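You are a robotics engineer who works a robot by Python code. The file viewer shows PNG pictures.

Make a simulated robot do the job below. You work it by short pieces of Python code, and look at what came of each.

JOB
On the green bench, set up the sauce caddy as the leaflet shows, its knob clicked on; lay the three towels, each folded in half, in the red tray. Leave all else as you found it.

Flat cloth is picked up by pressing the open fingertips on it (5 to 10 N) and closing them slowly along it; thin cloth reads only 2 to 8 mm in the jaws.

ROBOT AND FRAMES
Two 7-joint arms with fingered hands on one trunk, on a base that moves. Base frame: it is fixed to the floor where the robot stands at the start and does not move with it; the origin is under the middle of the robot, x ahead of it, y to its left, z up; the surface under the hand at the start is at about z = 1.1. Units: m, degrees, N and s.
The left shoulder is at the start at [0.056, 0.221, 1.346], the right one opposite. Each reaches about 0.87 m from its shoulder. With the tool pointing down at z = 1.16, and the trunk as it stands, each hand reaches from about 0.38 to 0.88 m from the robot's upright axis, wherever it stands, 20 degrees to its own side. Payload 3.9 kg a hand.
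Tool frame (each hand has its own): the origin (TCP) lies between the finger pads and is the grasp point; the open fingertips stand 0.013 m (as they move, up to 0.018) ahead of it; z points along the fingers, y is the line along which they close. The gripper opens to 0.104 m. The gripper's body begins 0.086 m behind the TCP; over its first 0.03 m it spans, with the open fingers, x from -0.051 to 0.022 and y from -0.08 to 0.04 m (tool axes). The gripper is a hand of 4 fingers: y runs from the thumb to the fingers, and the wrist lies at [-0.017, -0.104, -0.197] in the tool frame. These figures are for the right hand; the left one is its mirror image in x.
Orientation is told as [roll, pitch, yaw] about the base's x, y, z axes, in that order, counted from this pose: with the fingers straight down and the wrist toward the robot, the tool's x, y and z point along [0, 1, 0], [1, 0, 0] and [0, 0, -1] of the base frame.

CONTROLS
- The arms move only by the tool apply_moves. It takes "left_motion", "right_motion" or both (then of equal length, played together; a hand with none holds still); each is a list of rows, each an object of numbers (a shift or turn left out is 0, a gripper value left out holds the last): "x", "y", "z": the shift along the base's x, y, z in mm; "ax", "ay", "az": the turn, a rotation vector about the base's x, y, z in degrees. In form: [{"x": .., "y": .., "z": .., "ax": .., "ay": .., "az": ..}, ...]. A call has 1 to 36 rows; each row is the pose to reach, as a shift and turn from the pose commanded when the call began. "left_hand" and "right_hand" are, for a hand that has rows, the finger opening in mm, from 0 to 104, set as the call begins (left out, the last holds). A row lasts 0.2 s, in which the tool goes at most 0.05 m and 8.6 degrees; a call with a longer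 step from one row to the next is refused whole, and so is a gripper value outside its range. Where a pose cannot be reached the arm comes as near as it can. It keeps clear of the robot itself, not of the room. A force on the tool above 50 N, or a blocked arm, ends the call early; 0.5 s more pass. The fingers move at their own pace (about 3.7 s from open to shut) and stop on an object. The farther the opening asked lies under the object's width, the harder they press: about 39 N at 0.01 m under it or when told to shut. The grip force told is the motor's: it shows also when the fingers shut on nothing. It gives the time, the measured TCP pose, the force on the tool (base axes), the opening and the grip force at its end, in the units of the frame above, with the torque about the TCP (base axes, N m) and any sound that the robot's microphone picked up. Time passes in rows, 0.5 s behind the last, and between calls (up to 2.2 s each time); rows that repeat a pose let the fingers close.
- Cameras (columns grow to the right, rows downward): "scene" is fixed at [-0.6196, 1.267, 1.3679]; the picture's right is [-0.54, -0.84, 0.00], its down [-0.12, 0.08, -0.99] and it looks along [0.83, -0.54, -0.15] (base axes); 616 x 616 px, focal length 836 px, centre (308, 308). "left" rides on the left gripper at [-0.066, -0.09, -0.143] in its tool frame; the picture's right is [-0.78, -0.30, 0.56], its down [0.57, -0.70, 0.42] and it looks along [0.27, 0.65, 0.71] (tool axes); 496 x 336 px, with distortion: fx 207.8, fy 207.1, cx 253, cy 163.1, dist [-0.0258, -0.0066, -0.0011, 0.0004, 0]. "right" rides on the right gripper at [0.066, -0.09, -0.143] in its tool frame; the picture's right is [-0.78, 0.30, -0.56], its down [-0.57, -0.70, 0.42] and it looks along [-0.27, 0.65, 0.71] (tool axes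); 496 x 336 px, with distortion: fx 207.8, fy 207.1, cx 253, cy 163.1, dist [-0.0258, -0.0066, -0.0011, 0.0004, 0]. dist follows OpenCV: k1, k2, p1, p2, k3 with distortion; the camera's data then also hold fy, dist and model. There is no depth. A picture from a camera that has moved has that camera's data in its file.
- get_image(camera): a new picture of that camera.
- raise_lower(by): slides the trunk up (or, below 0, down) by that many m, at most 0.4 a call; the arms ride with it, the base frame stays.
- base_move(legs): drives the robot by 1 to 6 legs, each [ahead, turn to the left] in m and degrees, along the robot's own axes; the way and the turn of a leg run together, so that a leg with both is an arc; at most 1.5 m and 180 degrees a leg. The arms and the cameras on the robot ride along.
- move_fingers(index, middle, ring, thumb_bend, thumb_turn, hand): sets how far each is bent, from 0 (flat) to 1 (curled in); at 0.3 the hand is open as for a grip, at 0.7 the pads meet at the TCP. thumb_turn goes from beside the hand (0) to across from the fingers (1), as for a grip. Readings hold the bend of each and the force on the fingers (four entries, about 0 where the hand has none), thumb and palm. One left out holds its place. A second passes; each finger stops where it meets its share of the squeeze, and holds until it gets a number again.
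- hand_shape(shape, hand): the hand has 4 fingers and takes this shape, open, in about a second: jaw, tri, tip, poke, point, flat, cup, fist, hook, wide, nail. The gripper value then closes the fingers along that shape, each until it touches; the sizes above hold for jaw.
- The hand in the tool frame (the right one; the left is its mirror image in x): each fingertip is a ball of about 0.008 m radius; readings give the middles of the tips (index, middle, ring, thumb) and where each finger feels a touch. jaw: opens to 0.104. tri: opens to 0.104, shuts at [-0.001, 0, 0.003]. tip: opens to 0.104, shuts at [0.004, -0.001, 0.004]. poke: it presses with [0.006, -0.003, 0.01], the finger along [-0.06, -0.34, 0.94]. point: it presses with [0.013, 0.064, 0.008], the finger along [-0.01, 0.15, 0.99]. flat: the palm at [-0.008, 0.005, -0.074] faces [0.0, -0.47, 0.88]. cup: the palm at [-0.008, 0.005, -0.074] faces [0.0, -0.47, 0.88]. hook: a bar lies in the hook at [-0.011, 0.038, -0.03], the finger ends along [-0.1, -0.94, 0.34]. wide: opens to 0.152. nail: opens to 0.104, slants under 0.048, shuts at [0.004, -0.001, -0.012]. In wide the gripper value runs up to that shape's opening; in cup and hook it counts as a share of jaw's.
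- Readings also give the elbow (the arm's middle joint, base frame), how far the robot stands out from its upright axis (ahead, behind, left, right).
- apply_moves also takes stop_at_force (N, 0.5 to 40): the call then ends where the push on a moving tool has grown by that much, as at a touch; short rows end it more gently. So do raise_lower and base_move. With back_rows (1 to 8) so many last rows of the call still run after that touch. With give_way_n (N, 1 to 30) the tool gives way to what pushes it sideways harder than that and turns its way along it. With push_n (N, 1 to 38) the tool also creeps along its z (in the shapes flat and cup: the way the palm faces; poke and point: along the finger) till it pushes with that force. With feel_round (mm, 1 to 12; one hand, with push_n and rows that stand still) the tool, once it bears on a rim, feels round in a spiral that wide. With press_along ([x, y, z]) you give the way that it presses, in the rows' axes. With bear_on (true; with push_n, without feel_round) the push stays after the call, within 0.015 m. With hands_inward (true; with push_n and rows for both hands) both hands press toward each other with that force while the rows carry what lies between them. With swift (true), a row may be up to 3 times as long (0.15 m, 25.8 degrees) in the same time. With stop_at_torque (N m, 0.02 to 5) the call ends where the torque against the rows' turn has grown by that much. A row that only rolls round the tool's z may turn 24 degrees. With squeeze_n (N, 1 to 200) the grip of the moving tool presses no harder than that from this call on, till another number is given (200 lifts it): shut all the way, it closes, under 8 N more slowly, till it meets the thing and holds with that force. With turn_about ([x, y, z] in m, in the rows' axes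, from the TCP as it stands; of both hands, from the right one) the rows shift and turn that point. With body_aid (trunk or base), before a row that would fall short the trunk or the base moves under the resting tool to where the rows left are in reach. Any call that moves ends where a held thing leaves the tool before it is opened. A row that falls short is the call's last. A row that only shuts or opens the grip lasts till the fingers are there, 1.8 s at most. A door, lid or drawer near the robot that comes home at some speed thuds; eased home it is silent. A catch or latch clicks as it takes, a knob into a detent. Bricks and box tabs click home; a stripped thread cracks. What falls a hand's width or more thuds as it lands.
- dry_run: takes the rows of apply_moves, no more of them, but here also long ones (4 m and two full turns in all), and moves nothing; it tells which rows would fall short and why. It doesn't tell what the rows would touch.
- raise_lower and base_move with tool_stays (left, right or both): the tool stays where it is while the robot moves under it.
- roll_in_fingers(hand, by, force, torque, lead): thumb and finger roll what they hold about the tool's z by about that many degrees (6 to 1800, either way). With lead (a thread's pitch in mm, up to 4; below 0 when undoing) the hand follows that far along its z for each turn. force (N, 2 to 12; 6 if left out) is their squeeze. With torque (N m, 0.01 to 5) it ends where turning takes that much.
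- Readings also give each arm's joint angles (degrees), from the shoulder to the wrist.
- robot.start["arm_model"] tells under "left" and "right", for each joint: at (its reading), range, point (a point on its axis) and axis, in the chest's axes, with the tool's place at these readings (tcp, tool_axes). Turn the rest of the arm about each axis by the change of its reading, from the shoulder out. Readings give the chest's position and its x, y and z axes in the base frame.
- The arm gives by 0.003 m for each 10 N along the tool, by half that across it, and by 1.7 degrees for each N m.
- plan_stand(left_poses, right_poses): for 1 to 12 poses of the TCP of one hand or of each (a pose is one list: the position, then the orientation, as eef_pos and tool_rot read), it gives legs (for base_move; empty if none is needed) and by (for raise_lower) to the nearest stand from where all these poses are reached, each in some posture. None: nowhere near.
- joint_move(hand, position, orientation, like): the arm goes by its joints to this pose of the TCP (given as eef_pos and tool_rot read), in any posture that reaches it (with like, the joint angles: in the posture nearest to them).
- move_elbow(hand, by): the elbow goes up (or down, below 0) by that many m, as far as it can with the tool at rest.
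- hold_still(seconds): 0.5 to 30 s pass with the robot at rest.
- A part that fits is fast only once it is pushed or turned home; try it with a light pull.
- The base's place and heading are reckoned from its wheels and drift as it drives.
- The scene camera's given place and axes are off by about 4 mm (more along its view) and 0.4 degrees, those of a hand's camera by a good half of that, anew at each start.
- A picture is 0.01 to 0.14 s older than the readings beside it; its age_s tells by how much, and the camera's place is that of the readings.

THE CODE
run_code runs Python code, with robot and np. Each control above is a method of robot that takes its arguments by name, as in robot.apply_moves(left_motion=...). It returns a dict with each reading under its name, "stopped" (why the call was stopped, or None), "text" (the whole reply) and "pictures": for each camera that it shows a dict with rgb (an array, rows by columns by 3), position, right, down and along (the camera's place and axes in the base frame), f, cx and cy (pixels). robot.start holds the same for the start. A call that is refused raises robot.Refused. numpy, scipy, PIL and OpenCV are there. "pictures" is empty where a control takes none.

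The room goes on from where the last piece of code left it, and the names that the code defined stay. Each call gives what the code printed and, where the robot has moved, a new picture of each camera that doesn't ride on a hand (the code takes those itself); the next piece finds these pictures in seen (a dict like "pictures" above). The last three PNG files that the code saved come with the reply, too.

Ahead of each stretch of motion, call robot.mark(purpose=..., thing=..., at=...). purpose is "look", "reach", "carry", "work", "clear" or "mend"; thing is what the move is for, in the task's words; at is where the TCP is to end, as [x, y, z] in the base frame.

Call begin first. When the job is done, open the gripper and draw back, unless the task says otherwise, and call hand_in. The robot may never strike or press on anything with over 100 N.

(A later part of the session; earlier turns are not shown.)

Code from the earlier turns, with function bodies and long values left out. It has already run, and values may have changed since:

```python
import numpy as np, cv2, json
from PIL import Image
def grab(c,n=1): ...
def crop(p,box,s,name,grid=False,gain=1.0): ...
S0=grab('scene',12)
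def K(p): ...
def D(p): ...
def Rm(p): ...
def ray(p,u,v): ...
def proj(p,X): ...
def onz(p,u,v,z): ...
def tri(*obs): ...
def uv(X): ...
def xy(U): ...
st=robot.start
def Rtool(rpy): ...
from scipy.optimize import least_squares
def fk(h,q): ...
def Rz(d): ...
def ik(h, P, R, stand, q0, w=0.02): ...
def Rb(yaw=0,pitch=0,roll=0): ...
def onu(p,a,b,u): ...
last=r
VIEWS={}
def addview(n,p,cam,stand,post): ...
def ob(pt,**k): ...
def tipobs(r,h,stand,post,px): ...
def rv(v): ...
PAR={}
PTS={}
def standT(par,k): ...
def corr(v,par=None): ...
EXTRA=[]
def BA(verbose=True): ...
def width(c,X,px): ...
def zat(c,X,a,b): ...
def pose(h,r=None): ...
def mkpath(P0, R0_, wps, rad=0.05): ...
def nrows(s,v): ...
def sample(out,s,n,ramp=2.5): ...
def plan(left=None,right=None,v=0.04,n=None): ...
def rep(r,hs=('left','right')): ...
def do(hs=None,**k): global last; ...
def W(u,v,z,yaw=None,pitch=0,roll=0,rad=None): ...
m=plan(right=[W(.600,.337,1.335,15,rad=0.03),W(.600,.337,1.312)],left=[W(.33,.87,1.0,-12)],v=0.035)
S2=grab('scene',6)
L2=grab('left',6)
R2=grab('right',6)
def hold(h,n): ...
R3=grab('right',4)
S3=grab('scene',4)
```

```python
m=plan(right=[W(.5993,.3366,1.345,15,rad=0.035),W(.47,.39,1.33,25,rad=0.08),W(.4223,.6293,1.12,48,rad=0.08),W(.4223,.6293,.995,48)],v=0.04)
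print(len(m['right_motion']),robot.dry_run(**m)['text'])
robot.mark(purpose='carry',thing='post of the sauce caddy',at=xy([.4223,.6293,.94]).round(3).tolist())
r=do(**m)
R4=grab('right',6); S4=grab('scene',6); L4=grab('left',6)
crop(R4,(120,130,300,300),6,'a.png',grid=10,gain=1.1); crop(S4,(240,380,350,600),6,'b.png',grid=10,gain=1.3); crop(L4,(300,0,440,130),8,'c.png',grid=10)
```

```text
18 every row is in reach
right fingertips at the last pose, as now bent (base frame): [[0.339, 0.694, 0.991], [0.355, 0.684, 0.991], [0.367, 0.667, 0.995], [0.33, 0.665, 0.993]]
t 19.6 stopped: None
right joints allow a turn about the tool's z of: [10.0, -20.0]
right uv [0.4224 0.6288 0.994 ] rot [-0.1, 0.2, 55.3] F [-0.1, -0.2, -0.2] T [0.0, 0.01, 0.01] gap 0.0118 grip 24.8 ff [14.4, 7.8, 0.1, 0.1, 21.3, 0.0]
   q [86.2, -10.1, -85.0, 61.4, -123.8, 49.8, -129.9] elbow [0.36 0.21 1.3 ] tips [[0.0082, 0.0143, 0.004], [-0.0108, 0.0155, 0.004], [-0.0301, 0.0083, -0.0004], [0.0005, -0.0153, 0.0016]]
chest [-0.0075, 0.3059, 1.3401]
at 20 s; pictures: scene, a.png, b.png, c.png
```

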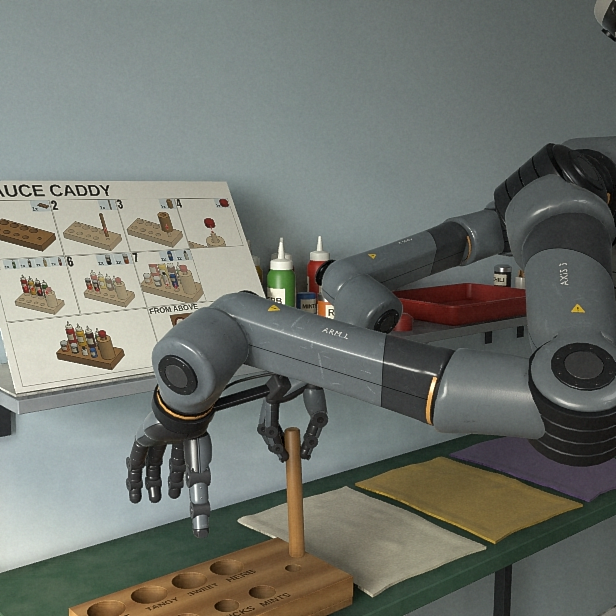

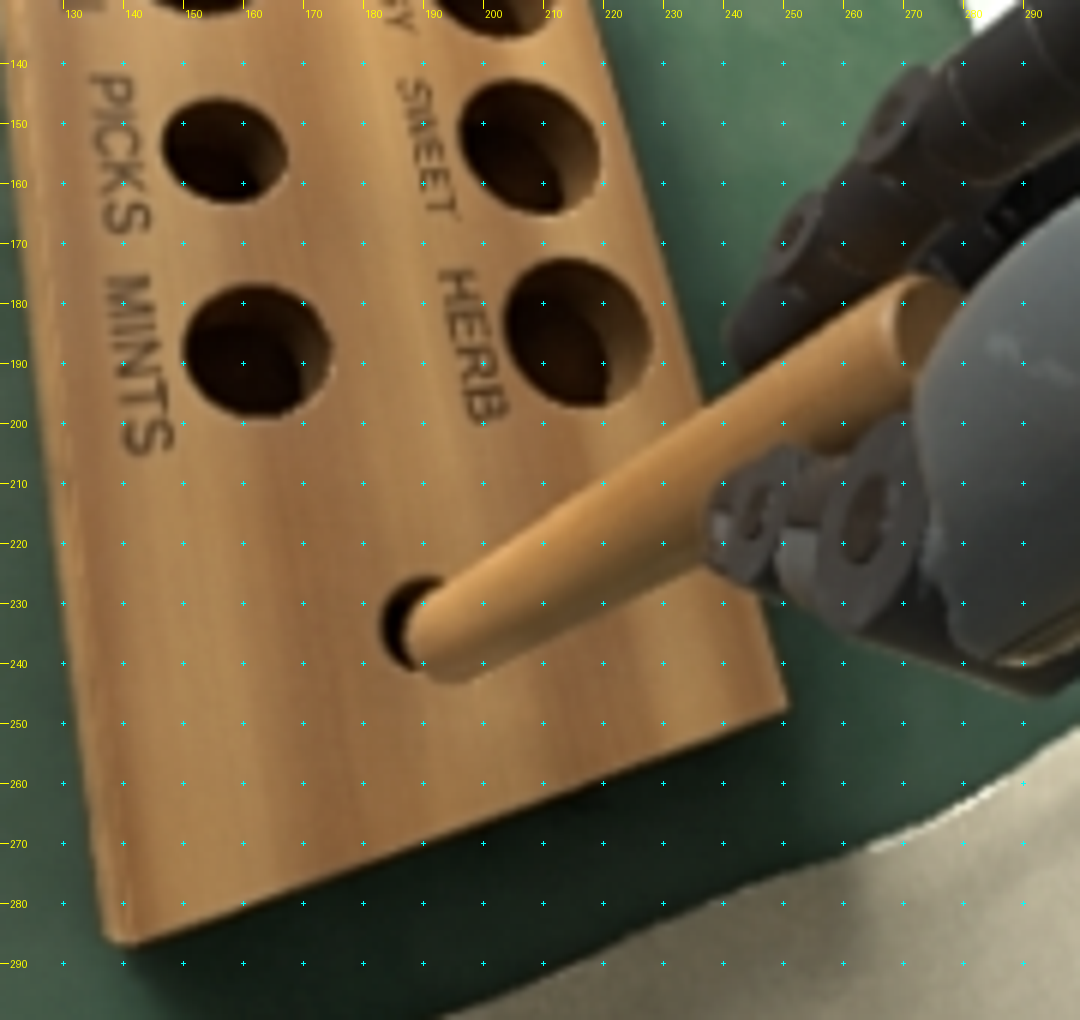

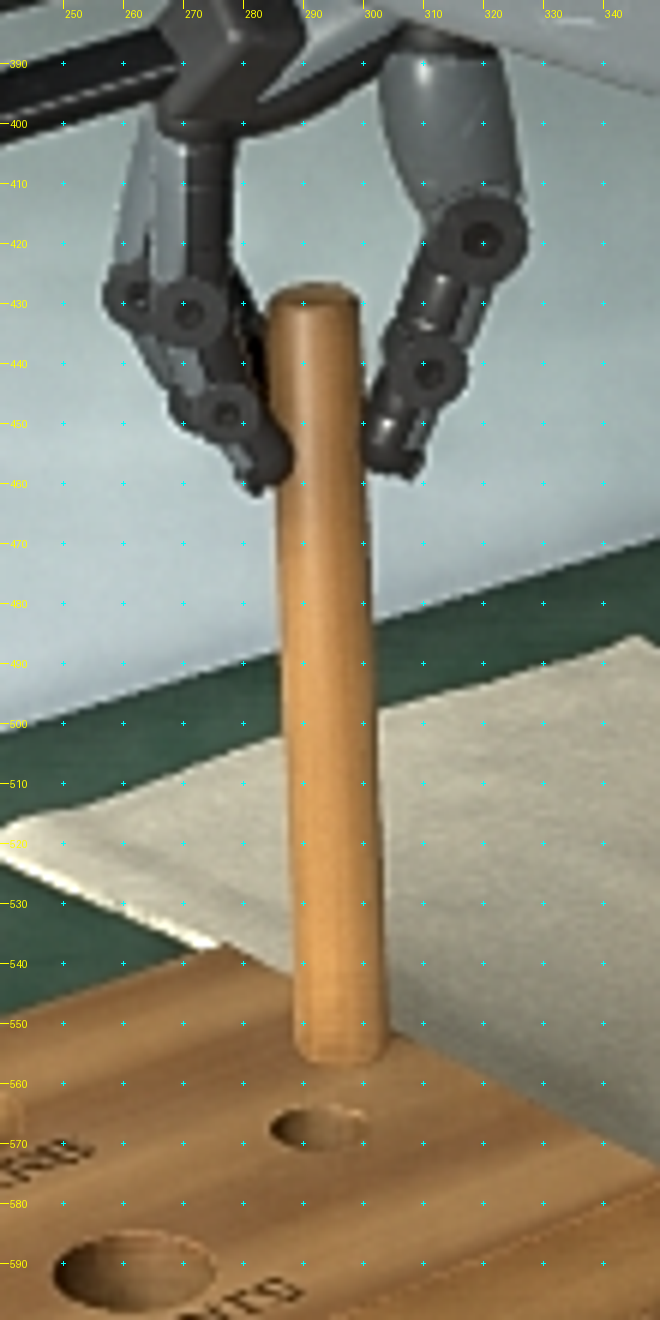

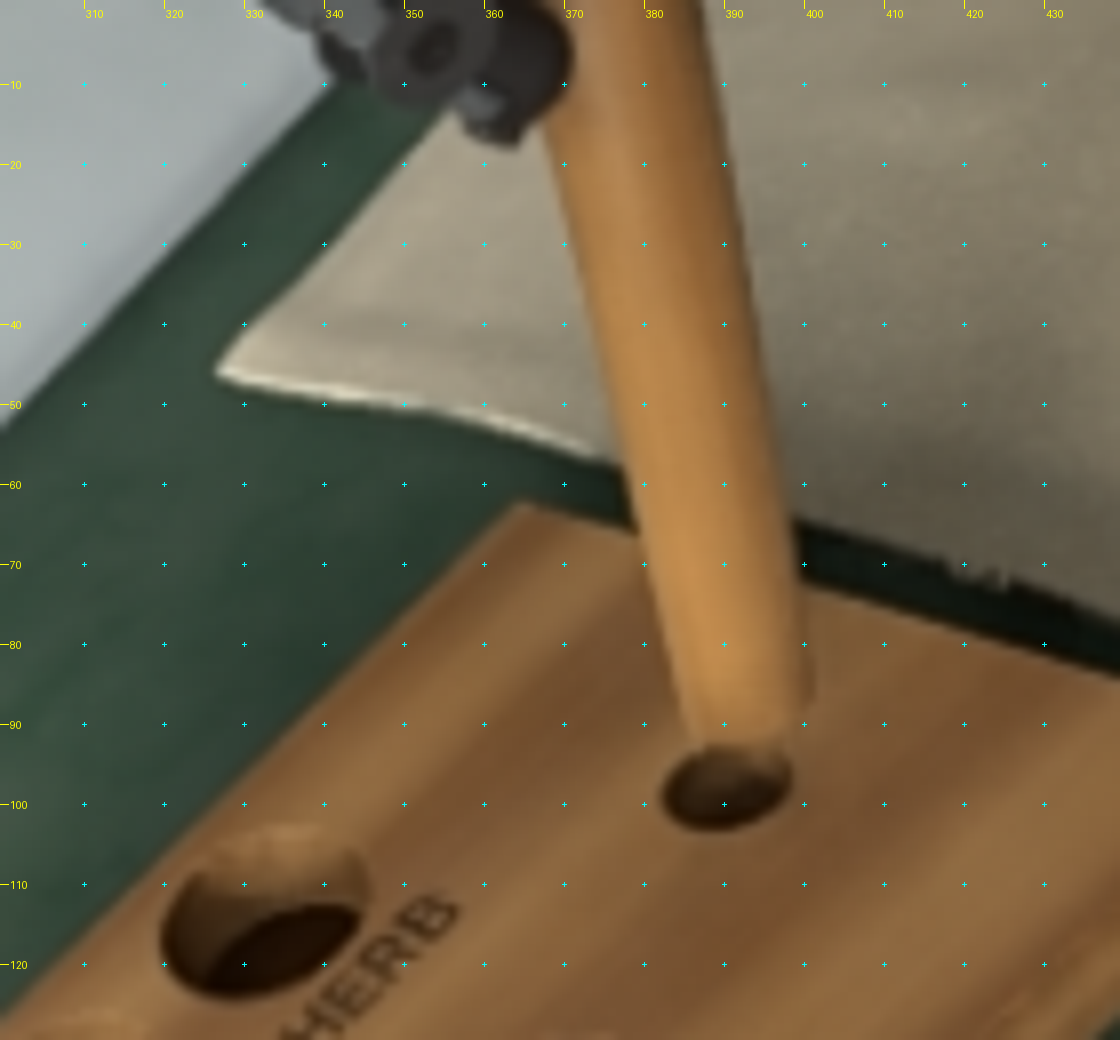

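```python
addview('L4',L4,'left',1,'l4'); addview('R4',R4,'right',1,'r4')
ob('hPOST',L4=(390.3,97.8)); ob('hHERB',L4=(332.5,113.3),R4=(215.8,184.8)); ob('bFR',L4=(364.5,62),R4=(251,247.5)); ob('wFL',L4=(326.5,46)); ob('hSWEET',R4=(207.7,153.8)); ob('hMINTS',R4=(162.3,187.8)); ob('hPICKS',R4=(157,154.5))
BA(False); print(PAR['r4'][:3]*1000,PAR['l4'][:3]*1000,uv(PTS['hPOST']))
from scipy.ndimage import map_coordinates, gaussian_filter
def edge_along(img,q,nrm,half=3.0):
    ts=np.arange(-half,half+.01,0.2); xs=q[0]+ts*nrm[0]; ys=q[1]+ts*nrm[1]
    pr=np.array([map_coordinates(img[...,c],[ys,xs],order=1,mode='nearest') for c in range(3)])
    g=np.linalg.norm(np.gradient(gaussian_filter(pr,(0,2)),axis=1),axis=0); i=int(np.argmax(g))
    if i<2 or i>len(ts)-3: return None,0
    lo,hi=max(0,i-3),min(len(ts),i+4); w=np.maximum(g[lo:hi]-0.6*g[i],0); t=(w*ts[lo:hi]).sum()/w.sum()
    return q+t*nrm,g[i]*5
def fitcyl(views,A,B,rad,fixr=False,vert=False,halfs=(5,2.5,1.5),show=None):
    # views: [(cam,(zlo,zhi),sides)], axis through A (top) and B (bottom) at fixed heights
    A=np.array(A,float);B=np.array(B,float)
    for half in halfs:
        E=[]
        for vi,(c,(z0,z1),sides) in enumerate(views):
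            img=c['rgb'].astype(float); ax=(A-B)/np.linalg.norm(A-B)
            for z in np.linspace(z0,z1,24):
                X=B+(A-B)*(z-B[2])/(A[2]-B[2]); w=X-c['position']; w=w-ax*(w@ax); dd=np.linalg.norm(w); w/=dd; n=np.cross(w,ax)
                for sg in sides:
                    Y=X+rad*(sg*n*np.sqrt(1-(rad/dd)**2)-w*rad/dd); q=proj(c,Y); t=proj(c,Y+ax*.002)-q; t/=np.linalg.norm(t)
                    if not(2<q[0]<img.shape[1]-3 and 2<q[1]<img.shape[0]-3): continue
                    e,g=edge_along(img,q,np.array([-t[1],t[0]]),half)
                    if e is not None and g>6: E.append((vi,e,*ray(c,*e),sg,np.linalg.norm(X-c['position'])/c['f']))
        def f(x):
            a=np.r_[x[:2],A[2]]; b=np.r_[x[:2] if vert else x[2:4],B[2]]; ax=a-b; r_=rad if fixr else x[4]; out=[]
            for vi,e,o,d,sg,sc in E:
                n=np.cross(d,ax); n/=np.linalg.norm(n); out.append(((o-b)@n-sg*r_)/sc)
            return np.array(out)
        s=least_squares(f,np.r_[A[:2],B[:2],rad],loss='cauchy',f_scale=0.4,x_scale=0.001)
        A=np.r_[s.x[:2],A[2]]; B=np.r_[s.x[:2] if vert else s.x[2:4],B[2]]; rad=rad if fixr else s.x[4]
    res=f(s.x); print('n',[sum(e[0]==i for e in E) for i in range(len(views))],'medres px',np.median(abs(res)).round(2),'top',uv(A),'bottom',uv(B),'dia',round(2*rad,4),'tilt uv deg',np.degrees(uv(A-B)[:2]/(A-B)[2]).round(2))
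    if show:
        tiles=[]
        for i,(c,_,_) in enumerate(views):
            ee=np.array([e[1] for e in E if e[0]==i]); 
            if len(ee)==0: continue
            m=(ee.min(0)+ee.max(0))/2; hw=max((ee.max(0)-ee.min(0)).max()/2+15,30); box=[int(m[0]-hw),int(m[1]-hw),int(m[0]-hw)+int(2*hw),int(m[1]-hw)+int(2*hw)]; sc=480/int(2*hw)
            im=np.array(Image.fromarray(c['rgb']).crop(box).resize((480,480),Image.BICUBIC))
            for e,rr in zip(E,res):
                if e[0]==i: cv2.circle(im,tuple(int(round(a)) for a in (e[1]+.5-box[:2])*sc),1,(0,255,0) if abs(rr)<.6 else (255,0,255),-1)
            tiles.append(im)
        Image.fromarray(np.hstack(tiles)).save(show)
    return A,B,rad
def cam(p,like): 
    v=dict(VIEWS[like]); v['p']=p; return corr(v)
cS4=cam(S4,'S'); cL4=corr('L4'); cR4=corr('R4')
A,B,rad=fitcyl([(cS4,(.845,.975),(1,-1)),(cL4,(.85,.97),(1,-1)),(cR4,(.85,.96),(1,-1))],xy([.422,.628,.994]),xy([.419,.626,.84]),.0105,show='a.png')
print('bottom z',zat(cS4,B,296.5,554.5),'top z',zat(cS4,A,292,428.8))
```

```text
[-0.5221  0.0865 -1.0356] [0.285  0.0095 0.2119] [0.4223 0.6296 0.8213]
n [48, 48, 48] medres px 0.14 top [0.4236 0.629  0.994 ] bottom [0.4211 0.6231 0.84  ] dia 0.022 tilt uv deg [0.96 2.19]
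bottom z 0.8393422478992986 top z 1.0249044922087875
at 20 s; pictures: a.png
```

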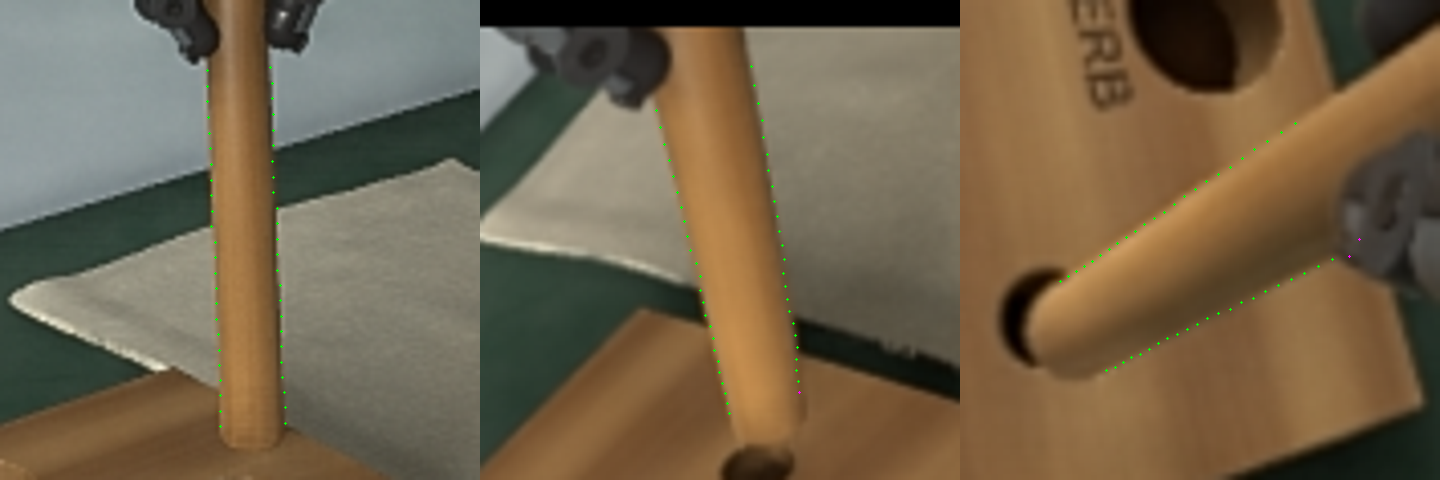

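```python
def upright(h,A,B,T,r=None):
    P,R=pose(h,r); ax=(A-B)/np.linalg.norm(A-B); k=np.cross(ax,[0,0,1.]); Rc=rv(k/np.linalg.norm(k)*np.arcsin(np.linalg.norm(k)))
    off=Rc@(P-B)   # TCP from the foot, once upright
    return np.r_[T[:2]+off[:2],off[2]],Rc@R
Pn,Rn=upright('right',A,B,PTS['hPOST']); print(uv(Pn))
m=plan(right=[(Pn+[0,0,.829],Rn,0.003),(Pn+[0,0,.78],Rn)],v=0.005)
print(len(m['right_motion']),robot.dry_run(**m)['text'])
r=do(**m,stop_at_force=6)
R5=grab('right',4); S5=grab('scene',4); L5=grab('left',4)
crop(S5,(240,420,350,600),5,'b.png',grid=10,gain=1.3); crop(L5,(300,0,440,130),6,'c.png',grid=10)
```

```text
[0.421  0.6294 0.1541]
15 every row is in reach
right fingertips at the last pose, as now bent (base frame): [[0.338, 0.694, 0.931], [0.354, 0.684, 0.931], [0.365, 0.668, 0.935], [0.328, 0.666, 0.932]]
t 22.9 stopped: stopped in row 14 (right hand): the force on the tool changed by as much as was asked; the commanded pose now lies on the row's line, as far along as the tool got
right joints allow a turn about the tool's z of: [0.0, -20.0]
stopped in row 14 (right hand): the force on the tool changed by as much as was asked; the commanded pose now lies on the row's line, as far along as the tool got
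right uv [0.4212 0.6307 0.9455] rot [0.7, -1.9, 55.5] F [0.2, -0.4, -0.1] T [-0.01, 0.03, 0.02] gap 0.0122 grip 25.2 ff [14.9, 8.7, 0.0, 0.0, 22.2, 0.0]
   q [75.5, -12.2, -84.1, 58.6, -135.5, 47.1, -130.6] elbow [0.35 0.21 1.25] tips [[0.0082, 0.0143, 0.004], [-0.0107, 0.0147, 0.0033], [-0.0301, 0.0083, -0.0004], [0.0005, -0.0153, 0.0016]]
chest [-0.0073, 0.3068, 1.3406]
at 23 s; pictures: scene, b.png, c.png
```

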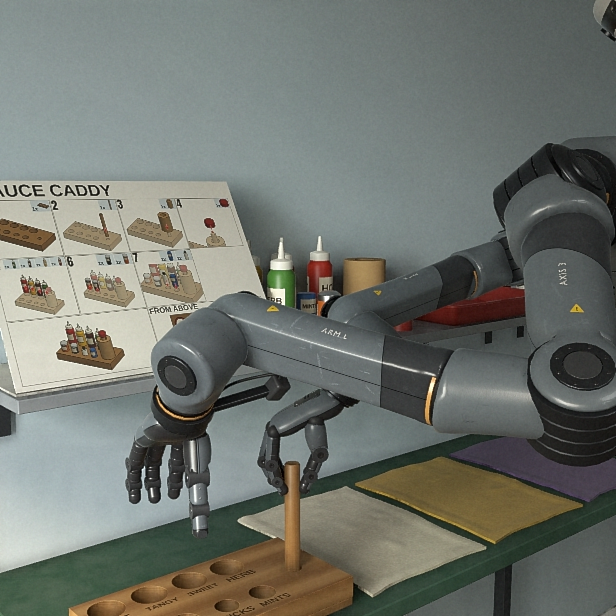

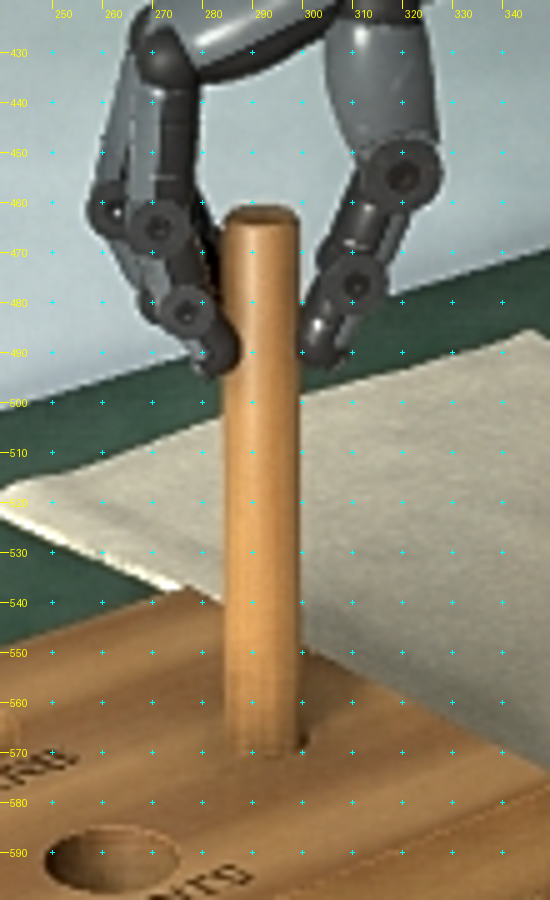

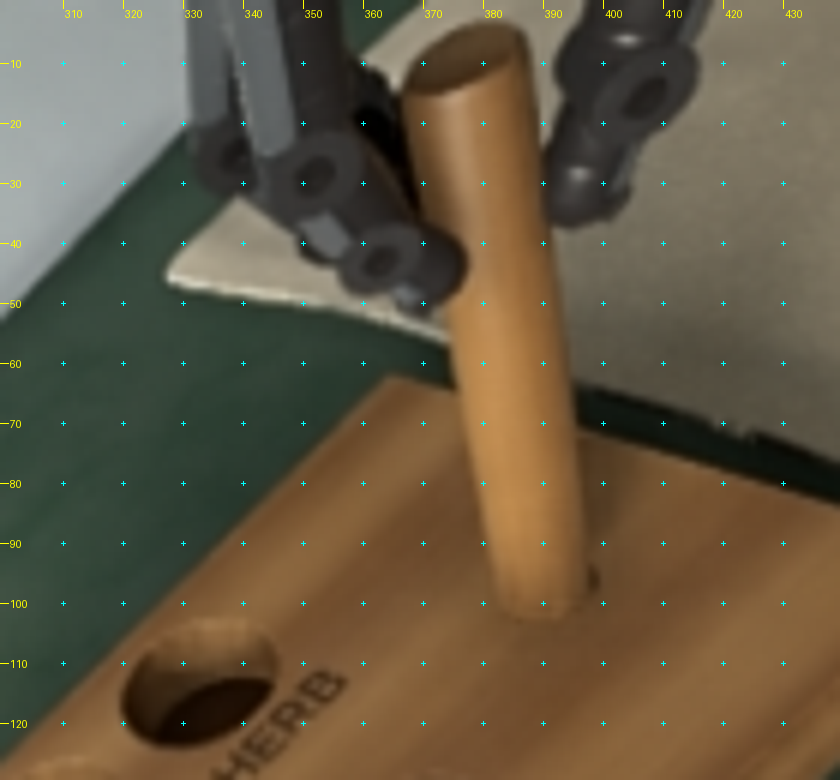

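```python
robot.mark(purpose='work',thing='post of the sauce caddy',at=xy([.4212,.6307,.942]).round(3).tolist())
r=do(**hold('right',5),push_n=15,press_along=[0,0,-1])
S6=grab('scene',6); L6=grab('left',4)
def edge_v(p,x,y0,y1):
    e,g=edge_along(p['rgb'].astype(float),np.array([x,(y0+y1)/2]),np.array([0,1.]),(y1-y0)/2); return e
print(edge_v(S5,292,456,462),edge_v(S6,292,457,463))
crop(S6,(240,420,350,600),5,'b.png',grid=10,gain=1.3)
```

```text
t 24.1 stopped: None
right joints allow a turn about the tool's z of: [0.0, -20.0]
right uv [0.4198 0.6299 0.9445] rot [0.9, -2.4, 55.6] F [1.2, -0.1, 13.9] T [0.01, 0.08, 0.05] gap 0.0124 grip 25.0 ff [15.9, 10.4, 0.0, 0.1, 23.9, 0.1]
   q [75.2, -12.2, -84.4, 58.4, -135.7, 46.5, -130.3] elbow [0.35 0.21 1.25] tips [[0.0084, 0.0128, 0.0043], [-0.0107, 0.0147, 0.0033], [-0.0301, 0.0083, -0.0004], [0.0005, -0.0153, 0.0016]]
chest [-0.0091, 0.3046, 1.3408]
[292.     460.4945] [292.    460.499]
at 24 s; pictures: scene, b.png
```

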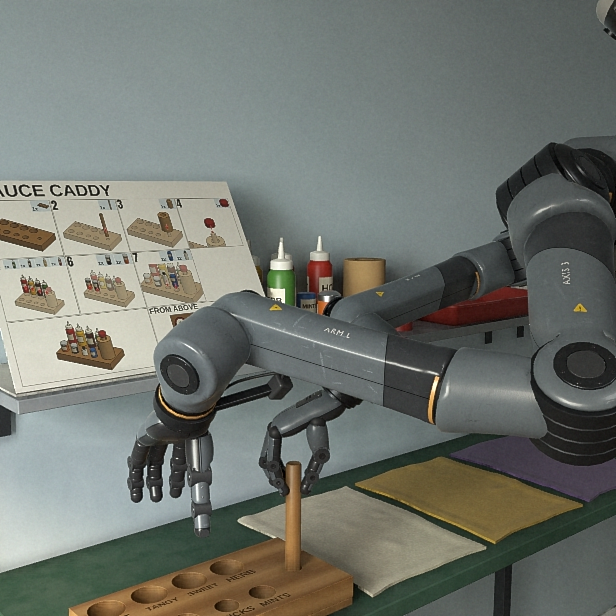

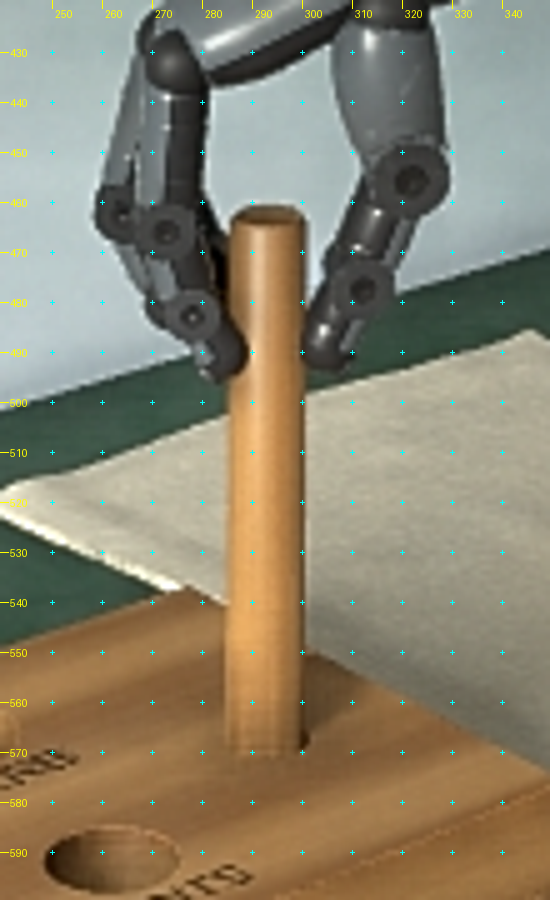

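```python
cL2=corr('L2')
for nm,c,H,pts in [('herb',cL2,'hHERB',[(327,120.5),(333,115.7),(340,113.3),(345,113.7)]),('chili',cL2,'hCHILI',[(310,197),(313,190),(319,186),(325,186.5)]),('mints',cL2,'hMINTS',[(364,146),(369,141),(375,139.3),(381,141)]),('picks',cL2,'hPICKS',[(339,171),(342,166),(347,163.5),(352,164)])]:
    print(nm,[(d,np.round([np.linalg.norm((onz(c,a,b,.8208-d)-PTS[H])[:2])*1000 for a,b in pts],1).tolist()) for d in (.02,.025,.03,.035)])
# roll position
cR2=corr('R2'); cR1=corr('R1'); cR0=corr('R0'); cS=corr('S')
Ar,Br,rr=fitcyl([(cam(S6,'S'),(1.185,1.21),(1,-1)),(cR0,(1.11,1.21),(1,-1)),(cR1,(1.11,1.19),(1,-1))],xy([.6965,.224,1.218]),xy([.6965,.224,1.10]),.04,vert=True,halfs=(3,2,1.5),show='a.png')
print('core',[uv(onz(cR0,a,b,1.218)) for a,b in [(72.5,33),(103,42),(85,28.5),(92,47)]])
```

```text
herb [(0.02, [18.7, 14.5, 16.5, 19.6]), (0.025, [21.4, 18.8, 19.9, 21.4]), (0.03, [24.6, 23.1, 23.6, 23.9]), (0.035, [28.1, 27.4, 27.5, 26.7])]
chili [(0.02, [16.9, 15.4, 16.9, 17.9]), (0.025, [18.7, 18.0, 19.0, 18.9]), (0.03, [20.6, 20.6, 21.2, 20.1]), (0.035, [22.6, 23.3, 23.6, 21.5])]
mints [(0.02, [13.0, 11.4, 12.8, 14.6]), (0.025, [14.3, 14.5, 15.6, 16.0]), (0.03, [16.2, 17.5, 18.5, 17.9]), (0.035, [18.3, 20.6, 21.5, 20.0])]
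picks [(0.02, [12.3, 10.6, 11.7, 13.2]), (0.025, [13.5, 13.2, 14.1, 14.6]), (0.03, [15.1, 15.9, 16.7, 16.3]), (0.035, [16.9, 18.5, 19.2, 18.2])]
n [48, 48, 48] medres px 0.11 top [0.6957 0.2242 1.218 ] bottom [0.6957 0.2242 1.1   ] dia 0.0805 tilt uv deg [0. 0.]
core [array([0.6885, 0.2421, 1.218 ]), array([0.7067, 0.2087, 1.218 ]), array([0.7107, 0.2388, 1.218 ]), array([0.685 , 0.2114, 1.218 ])]
at 24 s; pictures: a.png
```

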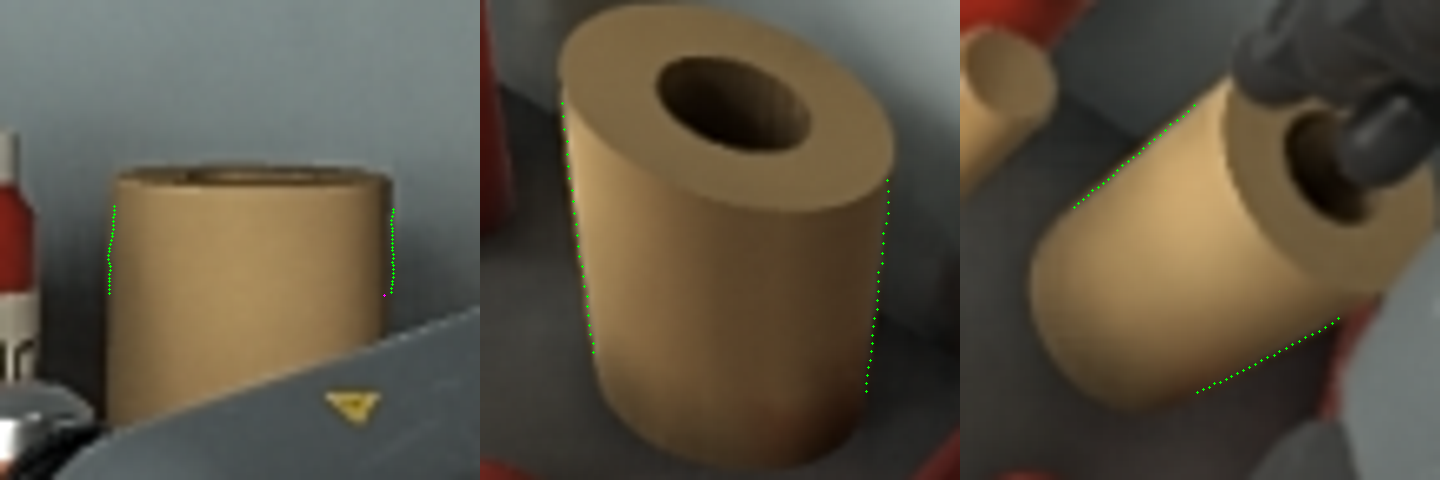

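```python
def intool(c,a,b,P,R,x):
    o,d=ray(c,a,b); o=R.T@(o-P); d=R.T@d; return (o+d*(x-o[0])/d[0]).round(3)
P2,R2_=xy([0.6003,0.3366+.0014,1.3126]),Rtool([0,-.1,22.6])
print('open 51',[intool(cS,a,b,P2,R2_,x) for a,b,x in [(337.5,165,.02),(329.5,190.5,.02),(331,205.7,.019),(368,153,.012),(376,181,.014),(376,202,.012),(376,134,.01),(405,143,-.03),(382,157,-.02)]])
P3,R3_=xy([0.5993,0.3366+.0014,1.26]),Rtool([0,-.1,22.2])
print('open 14',[intool(cS,a,b,P3,R3_,x) for a,b,x in [(337.5,196,.02),(336,223,.019),(340.5,237,.017),(368,185,.012),(372,215,.014),(367,234,.012)]])
P0=np.array(st['right_eef_pos'])+[.003,.006,0]; R0_=Rtool(st['right_tool_rot'])
cS0=dict(cS); Rs,ts=standT(PAR,0); P0=Rs@np.array(st['right_eef_pos'])+ts; R0_=Rs@R0_
print('open 104',[intool(cS,a,b,P0,R0_,x) for a,b,x in [(517,151,.02),(509.5,173.7,.021),(505.7,186.5,.021),(545,139,.012),(546.5,165,.014),(552,183,.012)]])
crop(S0,(495,35,616,205),7,'a.png',grid=10,gain=1.5)
crop(S2,(320,50,470,225),7,'b.png',grid=10,gain=1.5)
print(proj(cS,cR0['position']),proj(cS,cR2['position']))
```

```text
open 51 [array([ 0.02 ,  0.027, -0.08 ]), array([ 0.02 ,  0.043, -0.037]), array([ 0.019,  0.04 , -0.011]), array([ 0.012, -0.027, -0.1  ]), array([ 0.014, -0.045, -0.053]), array([ 0.012, -0.044, -0.019]), array([ 0.01 , -0.041, -0.13 ]), array([-0.03 , -0.075, -0.117]), array([-0.02 , -0.037, -0.094])]
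open 14 [array([ 0.02 ,  0.028, -0.08 ]), array([ 0.019,  0.031, -0.034]), array([ 0.017,  0.023, -0.01 ]), array([ 0.012, -0.028, -0.099]), array([ 0.014, -0.038, -0.049]), array([ 0.012, -0.027, -0.017])]
open 104 [array([ 0.02 ,  0.026, -0.08 ]), array([ 0.021,  0.043, -0.037]), array([ 0.021,  0.051, -0.012]), array([ 0.012, -0.034, -0.1  ]), array([ 0.014, -0.042, -0.052]), array([ 0.012, -0.055, -0.019])]
[551.7383 109.4452] [388.0902 120.02  ]
at 24 s; pictures: a.png, b.png
```

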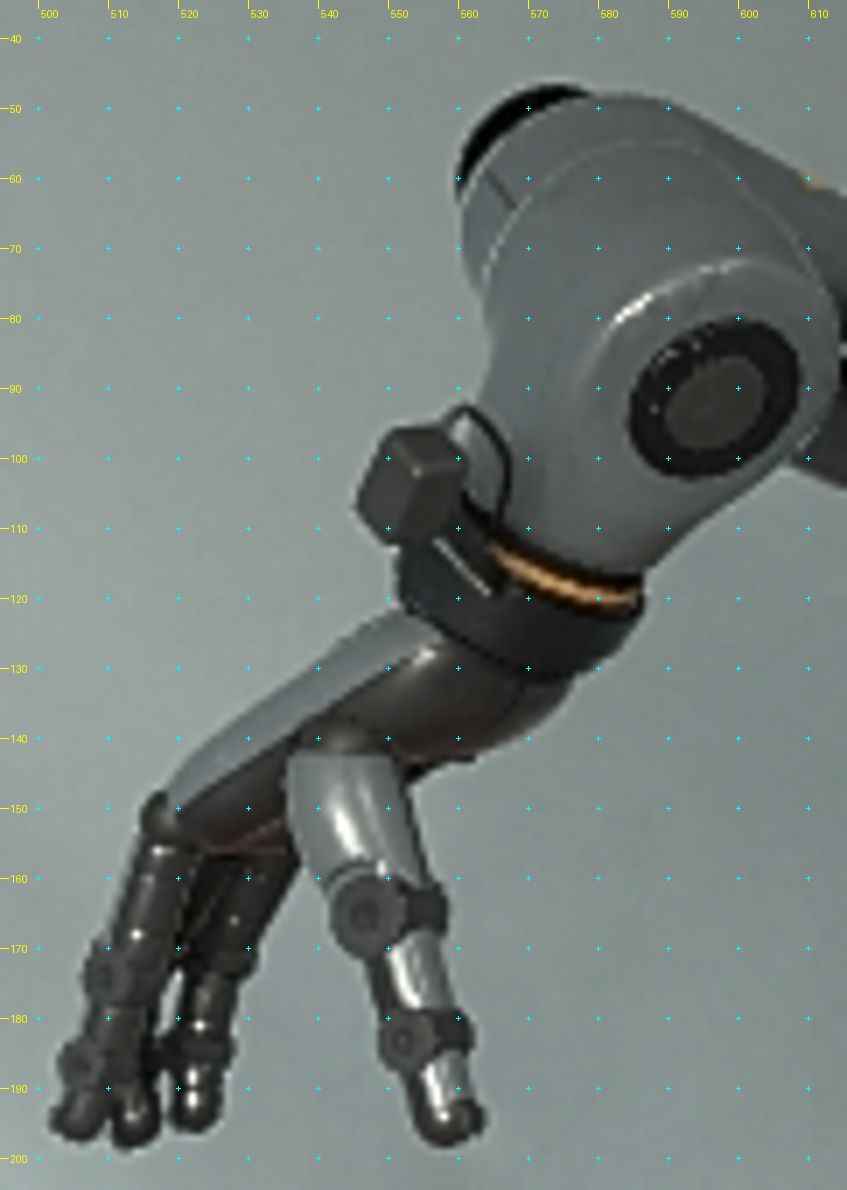

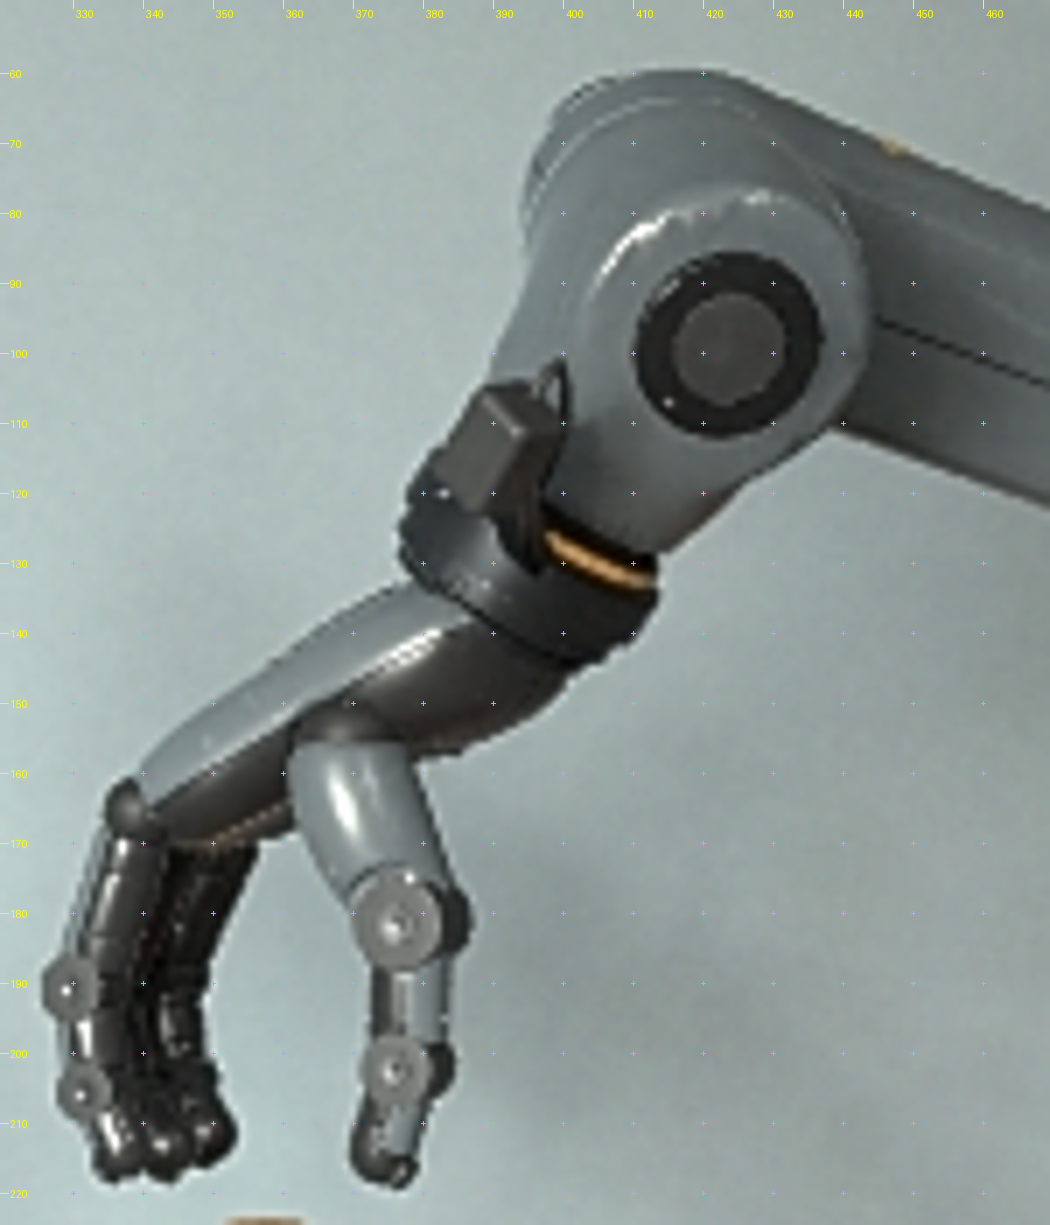

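```python
def handsph(h,op):
    g=lambda a,b,c: np.interp(op,[14,51,104],[a,b,c])
    yT=op/2000+.008; yP=g(.031,.043,.055); yD=g(.023,.040,.058); S=[]
    def chain(pts,nm):
        for (a,ra),(b,rb) in zip(pts[:-1],pts[1:]):
            for t in np.linspace(0,1,4): S.append((np.array(a)*(1-t)+np.array(b)*t,ra*(1-t)+rb*t,nm))
    for nm,x,xt,dm,dp,dd in [('index',.011,g(.008,.0097,.012),0,0,0),('middle',-.011,-.011,.003,.009,.004),('ring',-.038,g(-.030,-.032,-.035),-.002,.004,.002)]:
        chain([((x,.027+dm,-.08),.011),((x,yP+dp,-.037),.011),(((x+xt)/2,yD+dd,-.011),.0095),((xt,yT,.003),.0085)],nm)
    chain([((0,-.028,-.098),.015),((0,-g(.038,.045,.052),-.052),.016),((0,-g(.027,.044,.058),-.019),.012),((0,-yT,.002),.009)],'thumb')
    for x in (.005,-.015,-.034): chain([((x,.02,-.086),.015),((x*.7-.005,-.02,-.108),.019),((x*.5-.008,-.05,-.125),.024)],'palm')
    S+=[(np.array([-.017,-.066,-.146]),.04,'flange'),(np.array([-.017,-.104,-.197]),.066,'wrist'),(np.array([.068,-.095,-.152]),.023,'cam')]
    C=np.array([s[0] for s in S]); 
    if h=='left': C=C*[-1,1,1]
    return C,np.array([s[1] for s in S]),[s[2] for s in S]
def bottle(u,v,z0): return [(u,v,.023,z0,z0+.12),(u,v,.0185,z0,z0+.139),(u,v,.005,z0,z0+.168)]
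OBJ={'herb':bottle(.6185,.4907,1.1),'tangy':bottle(.7013,.495,1.1),'sweet':bottle(.713,.4145,1.1),'hot':bottle(.701,.3343,1.1),
 'mints':[(.651,.4085,.0165,1.1,1.174)],'rub':[(.587,.414,.019,1.1,1.185)],'roll':[(.6957,.2242,.0403,1.1,1.218)],'knob':[(.59,.2332,.022,1.1,1.13)],
 'holder':[(.6,.336,.035,1.1,1.135),(.6,.336,.05,1.1,1.107)],'post':[(.4223,.6296,.011,.82,.976)],'chili':[(.69,-.205,.019,1.1,1.185)],'picks':[(.63,-.194,.015,1.1,1.178)]}
BOX={'wall':([.760,-2,0],[1,2,3]),'shelf':([.533,-.29,1.075],[.8,.96,1.10]),'bench':([.312,-.31,.74],[.8,.97,.776]),'board':([.349,.58,.776],[.523,.925,.821]),
 'trayL':([.54,.132,1.1],[.76,.145,1.137]),'trayR':([.54,-.17,1.1],[.76,-.157,1.137]),'trayF':([.535,-.17,1.1],[.548,.145,1.137])}
for i in range(12):
    z=1.1+i*.0225; BOX['leaflet%d'%i]=([.553+(z-1.1)*.551,.539,z],[.76,.96,z+.0225])
def dists(U,r,skip=()):
    out={}
    for k,cy in OBJ.items():
        if k in skip: continue
        out[k]=np.min([np.hypot(np.maximum(np.hypot(U[:,0]-u,U[:,1]-v)-rr,0),np.maximum(np.maximum(z0-U[:,2],U[:,2]-z1),0))-r for u,v,rr,z0,z1 in cy],0)
    for k,(lo,hi) in BOX.items():
        if k in skip: continue
        out[k]=np.linalg.norm(np.maximum(np.maximum(np.array(lo)-U,U-np.array(hi)),0),axis=1)-r
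    return out
def clear(h,P,R,op,skip=(),top=2,only=None):
    C,r,nm=handsph(h,op); U=(np.array(P)+C@R.T)@Rz(7.4); d=dists(U,r,skip)
    if only: d={k:v for k,v in d.items() if k in only}
    L=sorted((round(float(v.min())*1000,1),k,nm[int(v.argmin())]) for k,v in d.items()); return L[:top]
def Rg(yaw,tilt=0,pitch=0): return Rb(yaw)@rv([0,np.radians(tilt),0])@rv([np.radians(pitch),0,0])
def mystand(r=None):
    r=r or last; c=r['chest position']; return (c[0],c[1],r['robot x, y, heading'][2],c[2])
qR2=[91,42,-62,89,-110,78,-131]
for yaw in (50,65,80,90):
    for tilt in (0,-15,-25):
        R=Rg(yaw,tilt); P=xy([.6957,.2242,1.19])-R@np.array([-.004,0,0]); q,e,pts=ik('right',P,R,mystand(),qR2)
        print(yaw,tilt,clear('right',P,R,98,skip=('roll',)),np.round(q),round(e,1),uv(pts[5]).round(2))
```

```text
50 0 [(-9.8, 'wall', 'ring'), (27.9, 'hot', 'index')] [  93.   55.  -87.   83.  -90.   43. -170.] 52.5 [0.58 0.17 1.37]
50 -15 [(-4.2, 'wall', 'ring'), (20.7, 'hot', 'index')] [ 109.   53. -107.   85.  -90.   33. -170.] 30.2 [0.56 0.19 1.37]
50 -25 [(-3.1, 'wall', 'ring'), (16.7, 'hot', 'index')] [ 117.   49. -117.   86.  -90.   29. -170.] 13.5 [0.56 0.2  1.36]
65 0 [(-1.9, 'wall', 'ring'), (20.5, 'hot', 'index')] [ 105.   56. -103.   89.  -90.   29. -170.] 87.5 [0.55 0.17 1.36]
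65 -15 [(4.2, 'wall', 'ring'), (17.6, 'hot', 'index')] [ 121.   50. -125.   91.  -90.   14. -170.] 58.6 [0.54 0.17 1.35]
65 -25 [(5.4, 'wall', 'ring'), (16.0, 'hot', 'index')] [ 128.   45. -134.   91.  -90.    8. -170.] 37.1 [0.54 0.17 1.34]
80 0 [(3.6, 'wall', 'wrist'), (18.0, 'hot', 'middle')] [ 125.   49. -134.   94.  -90.    0. -170.] 116.9 [0.53 0.15 1.33]
80 -15 [(15.1, 'hot', 'middle'), (16.0, 'wall', 'ring')] [ 129.   31. -142.   72. -162.  -39.  -90.] 0.0 [0.64 0.13 1.38]
80 -25 [(13.8, 'hot', 'middle'), (17.3, 'wall', 'ring')] [ 133.   33. -142.   82. -159.  -25.  -98.] 0.0 [0.61 0.13 1.37]
90 0 [(-14.7, 'wall', 'wrist'), (14.5, 'hot', 'middle')] [ 117.   23. -141.   43. -162.  -70.  -87.] 0.1 [0.71 0.12 1.39]
90 -15 [(15.2, 'hot', 'middle'), (25.4, 'wall', 'ring')] [ 126.   31. -141.   66. -162.  -48.  -98.] 0.0 [0.66 0.12 1.38]
90 -25 [(16.1, 'hot', 'middle'), (26.7, 'wall', 'ring')] [ 129.   36. -139.   78. -162.  -34. -106.] 0.0 [0.62 0.12 1.37]
at 24 s; pictures: none, as the robot has not moved
```

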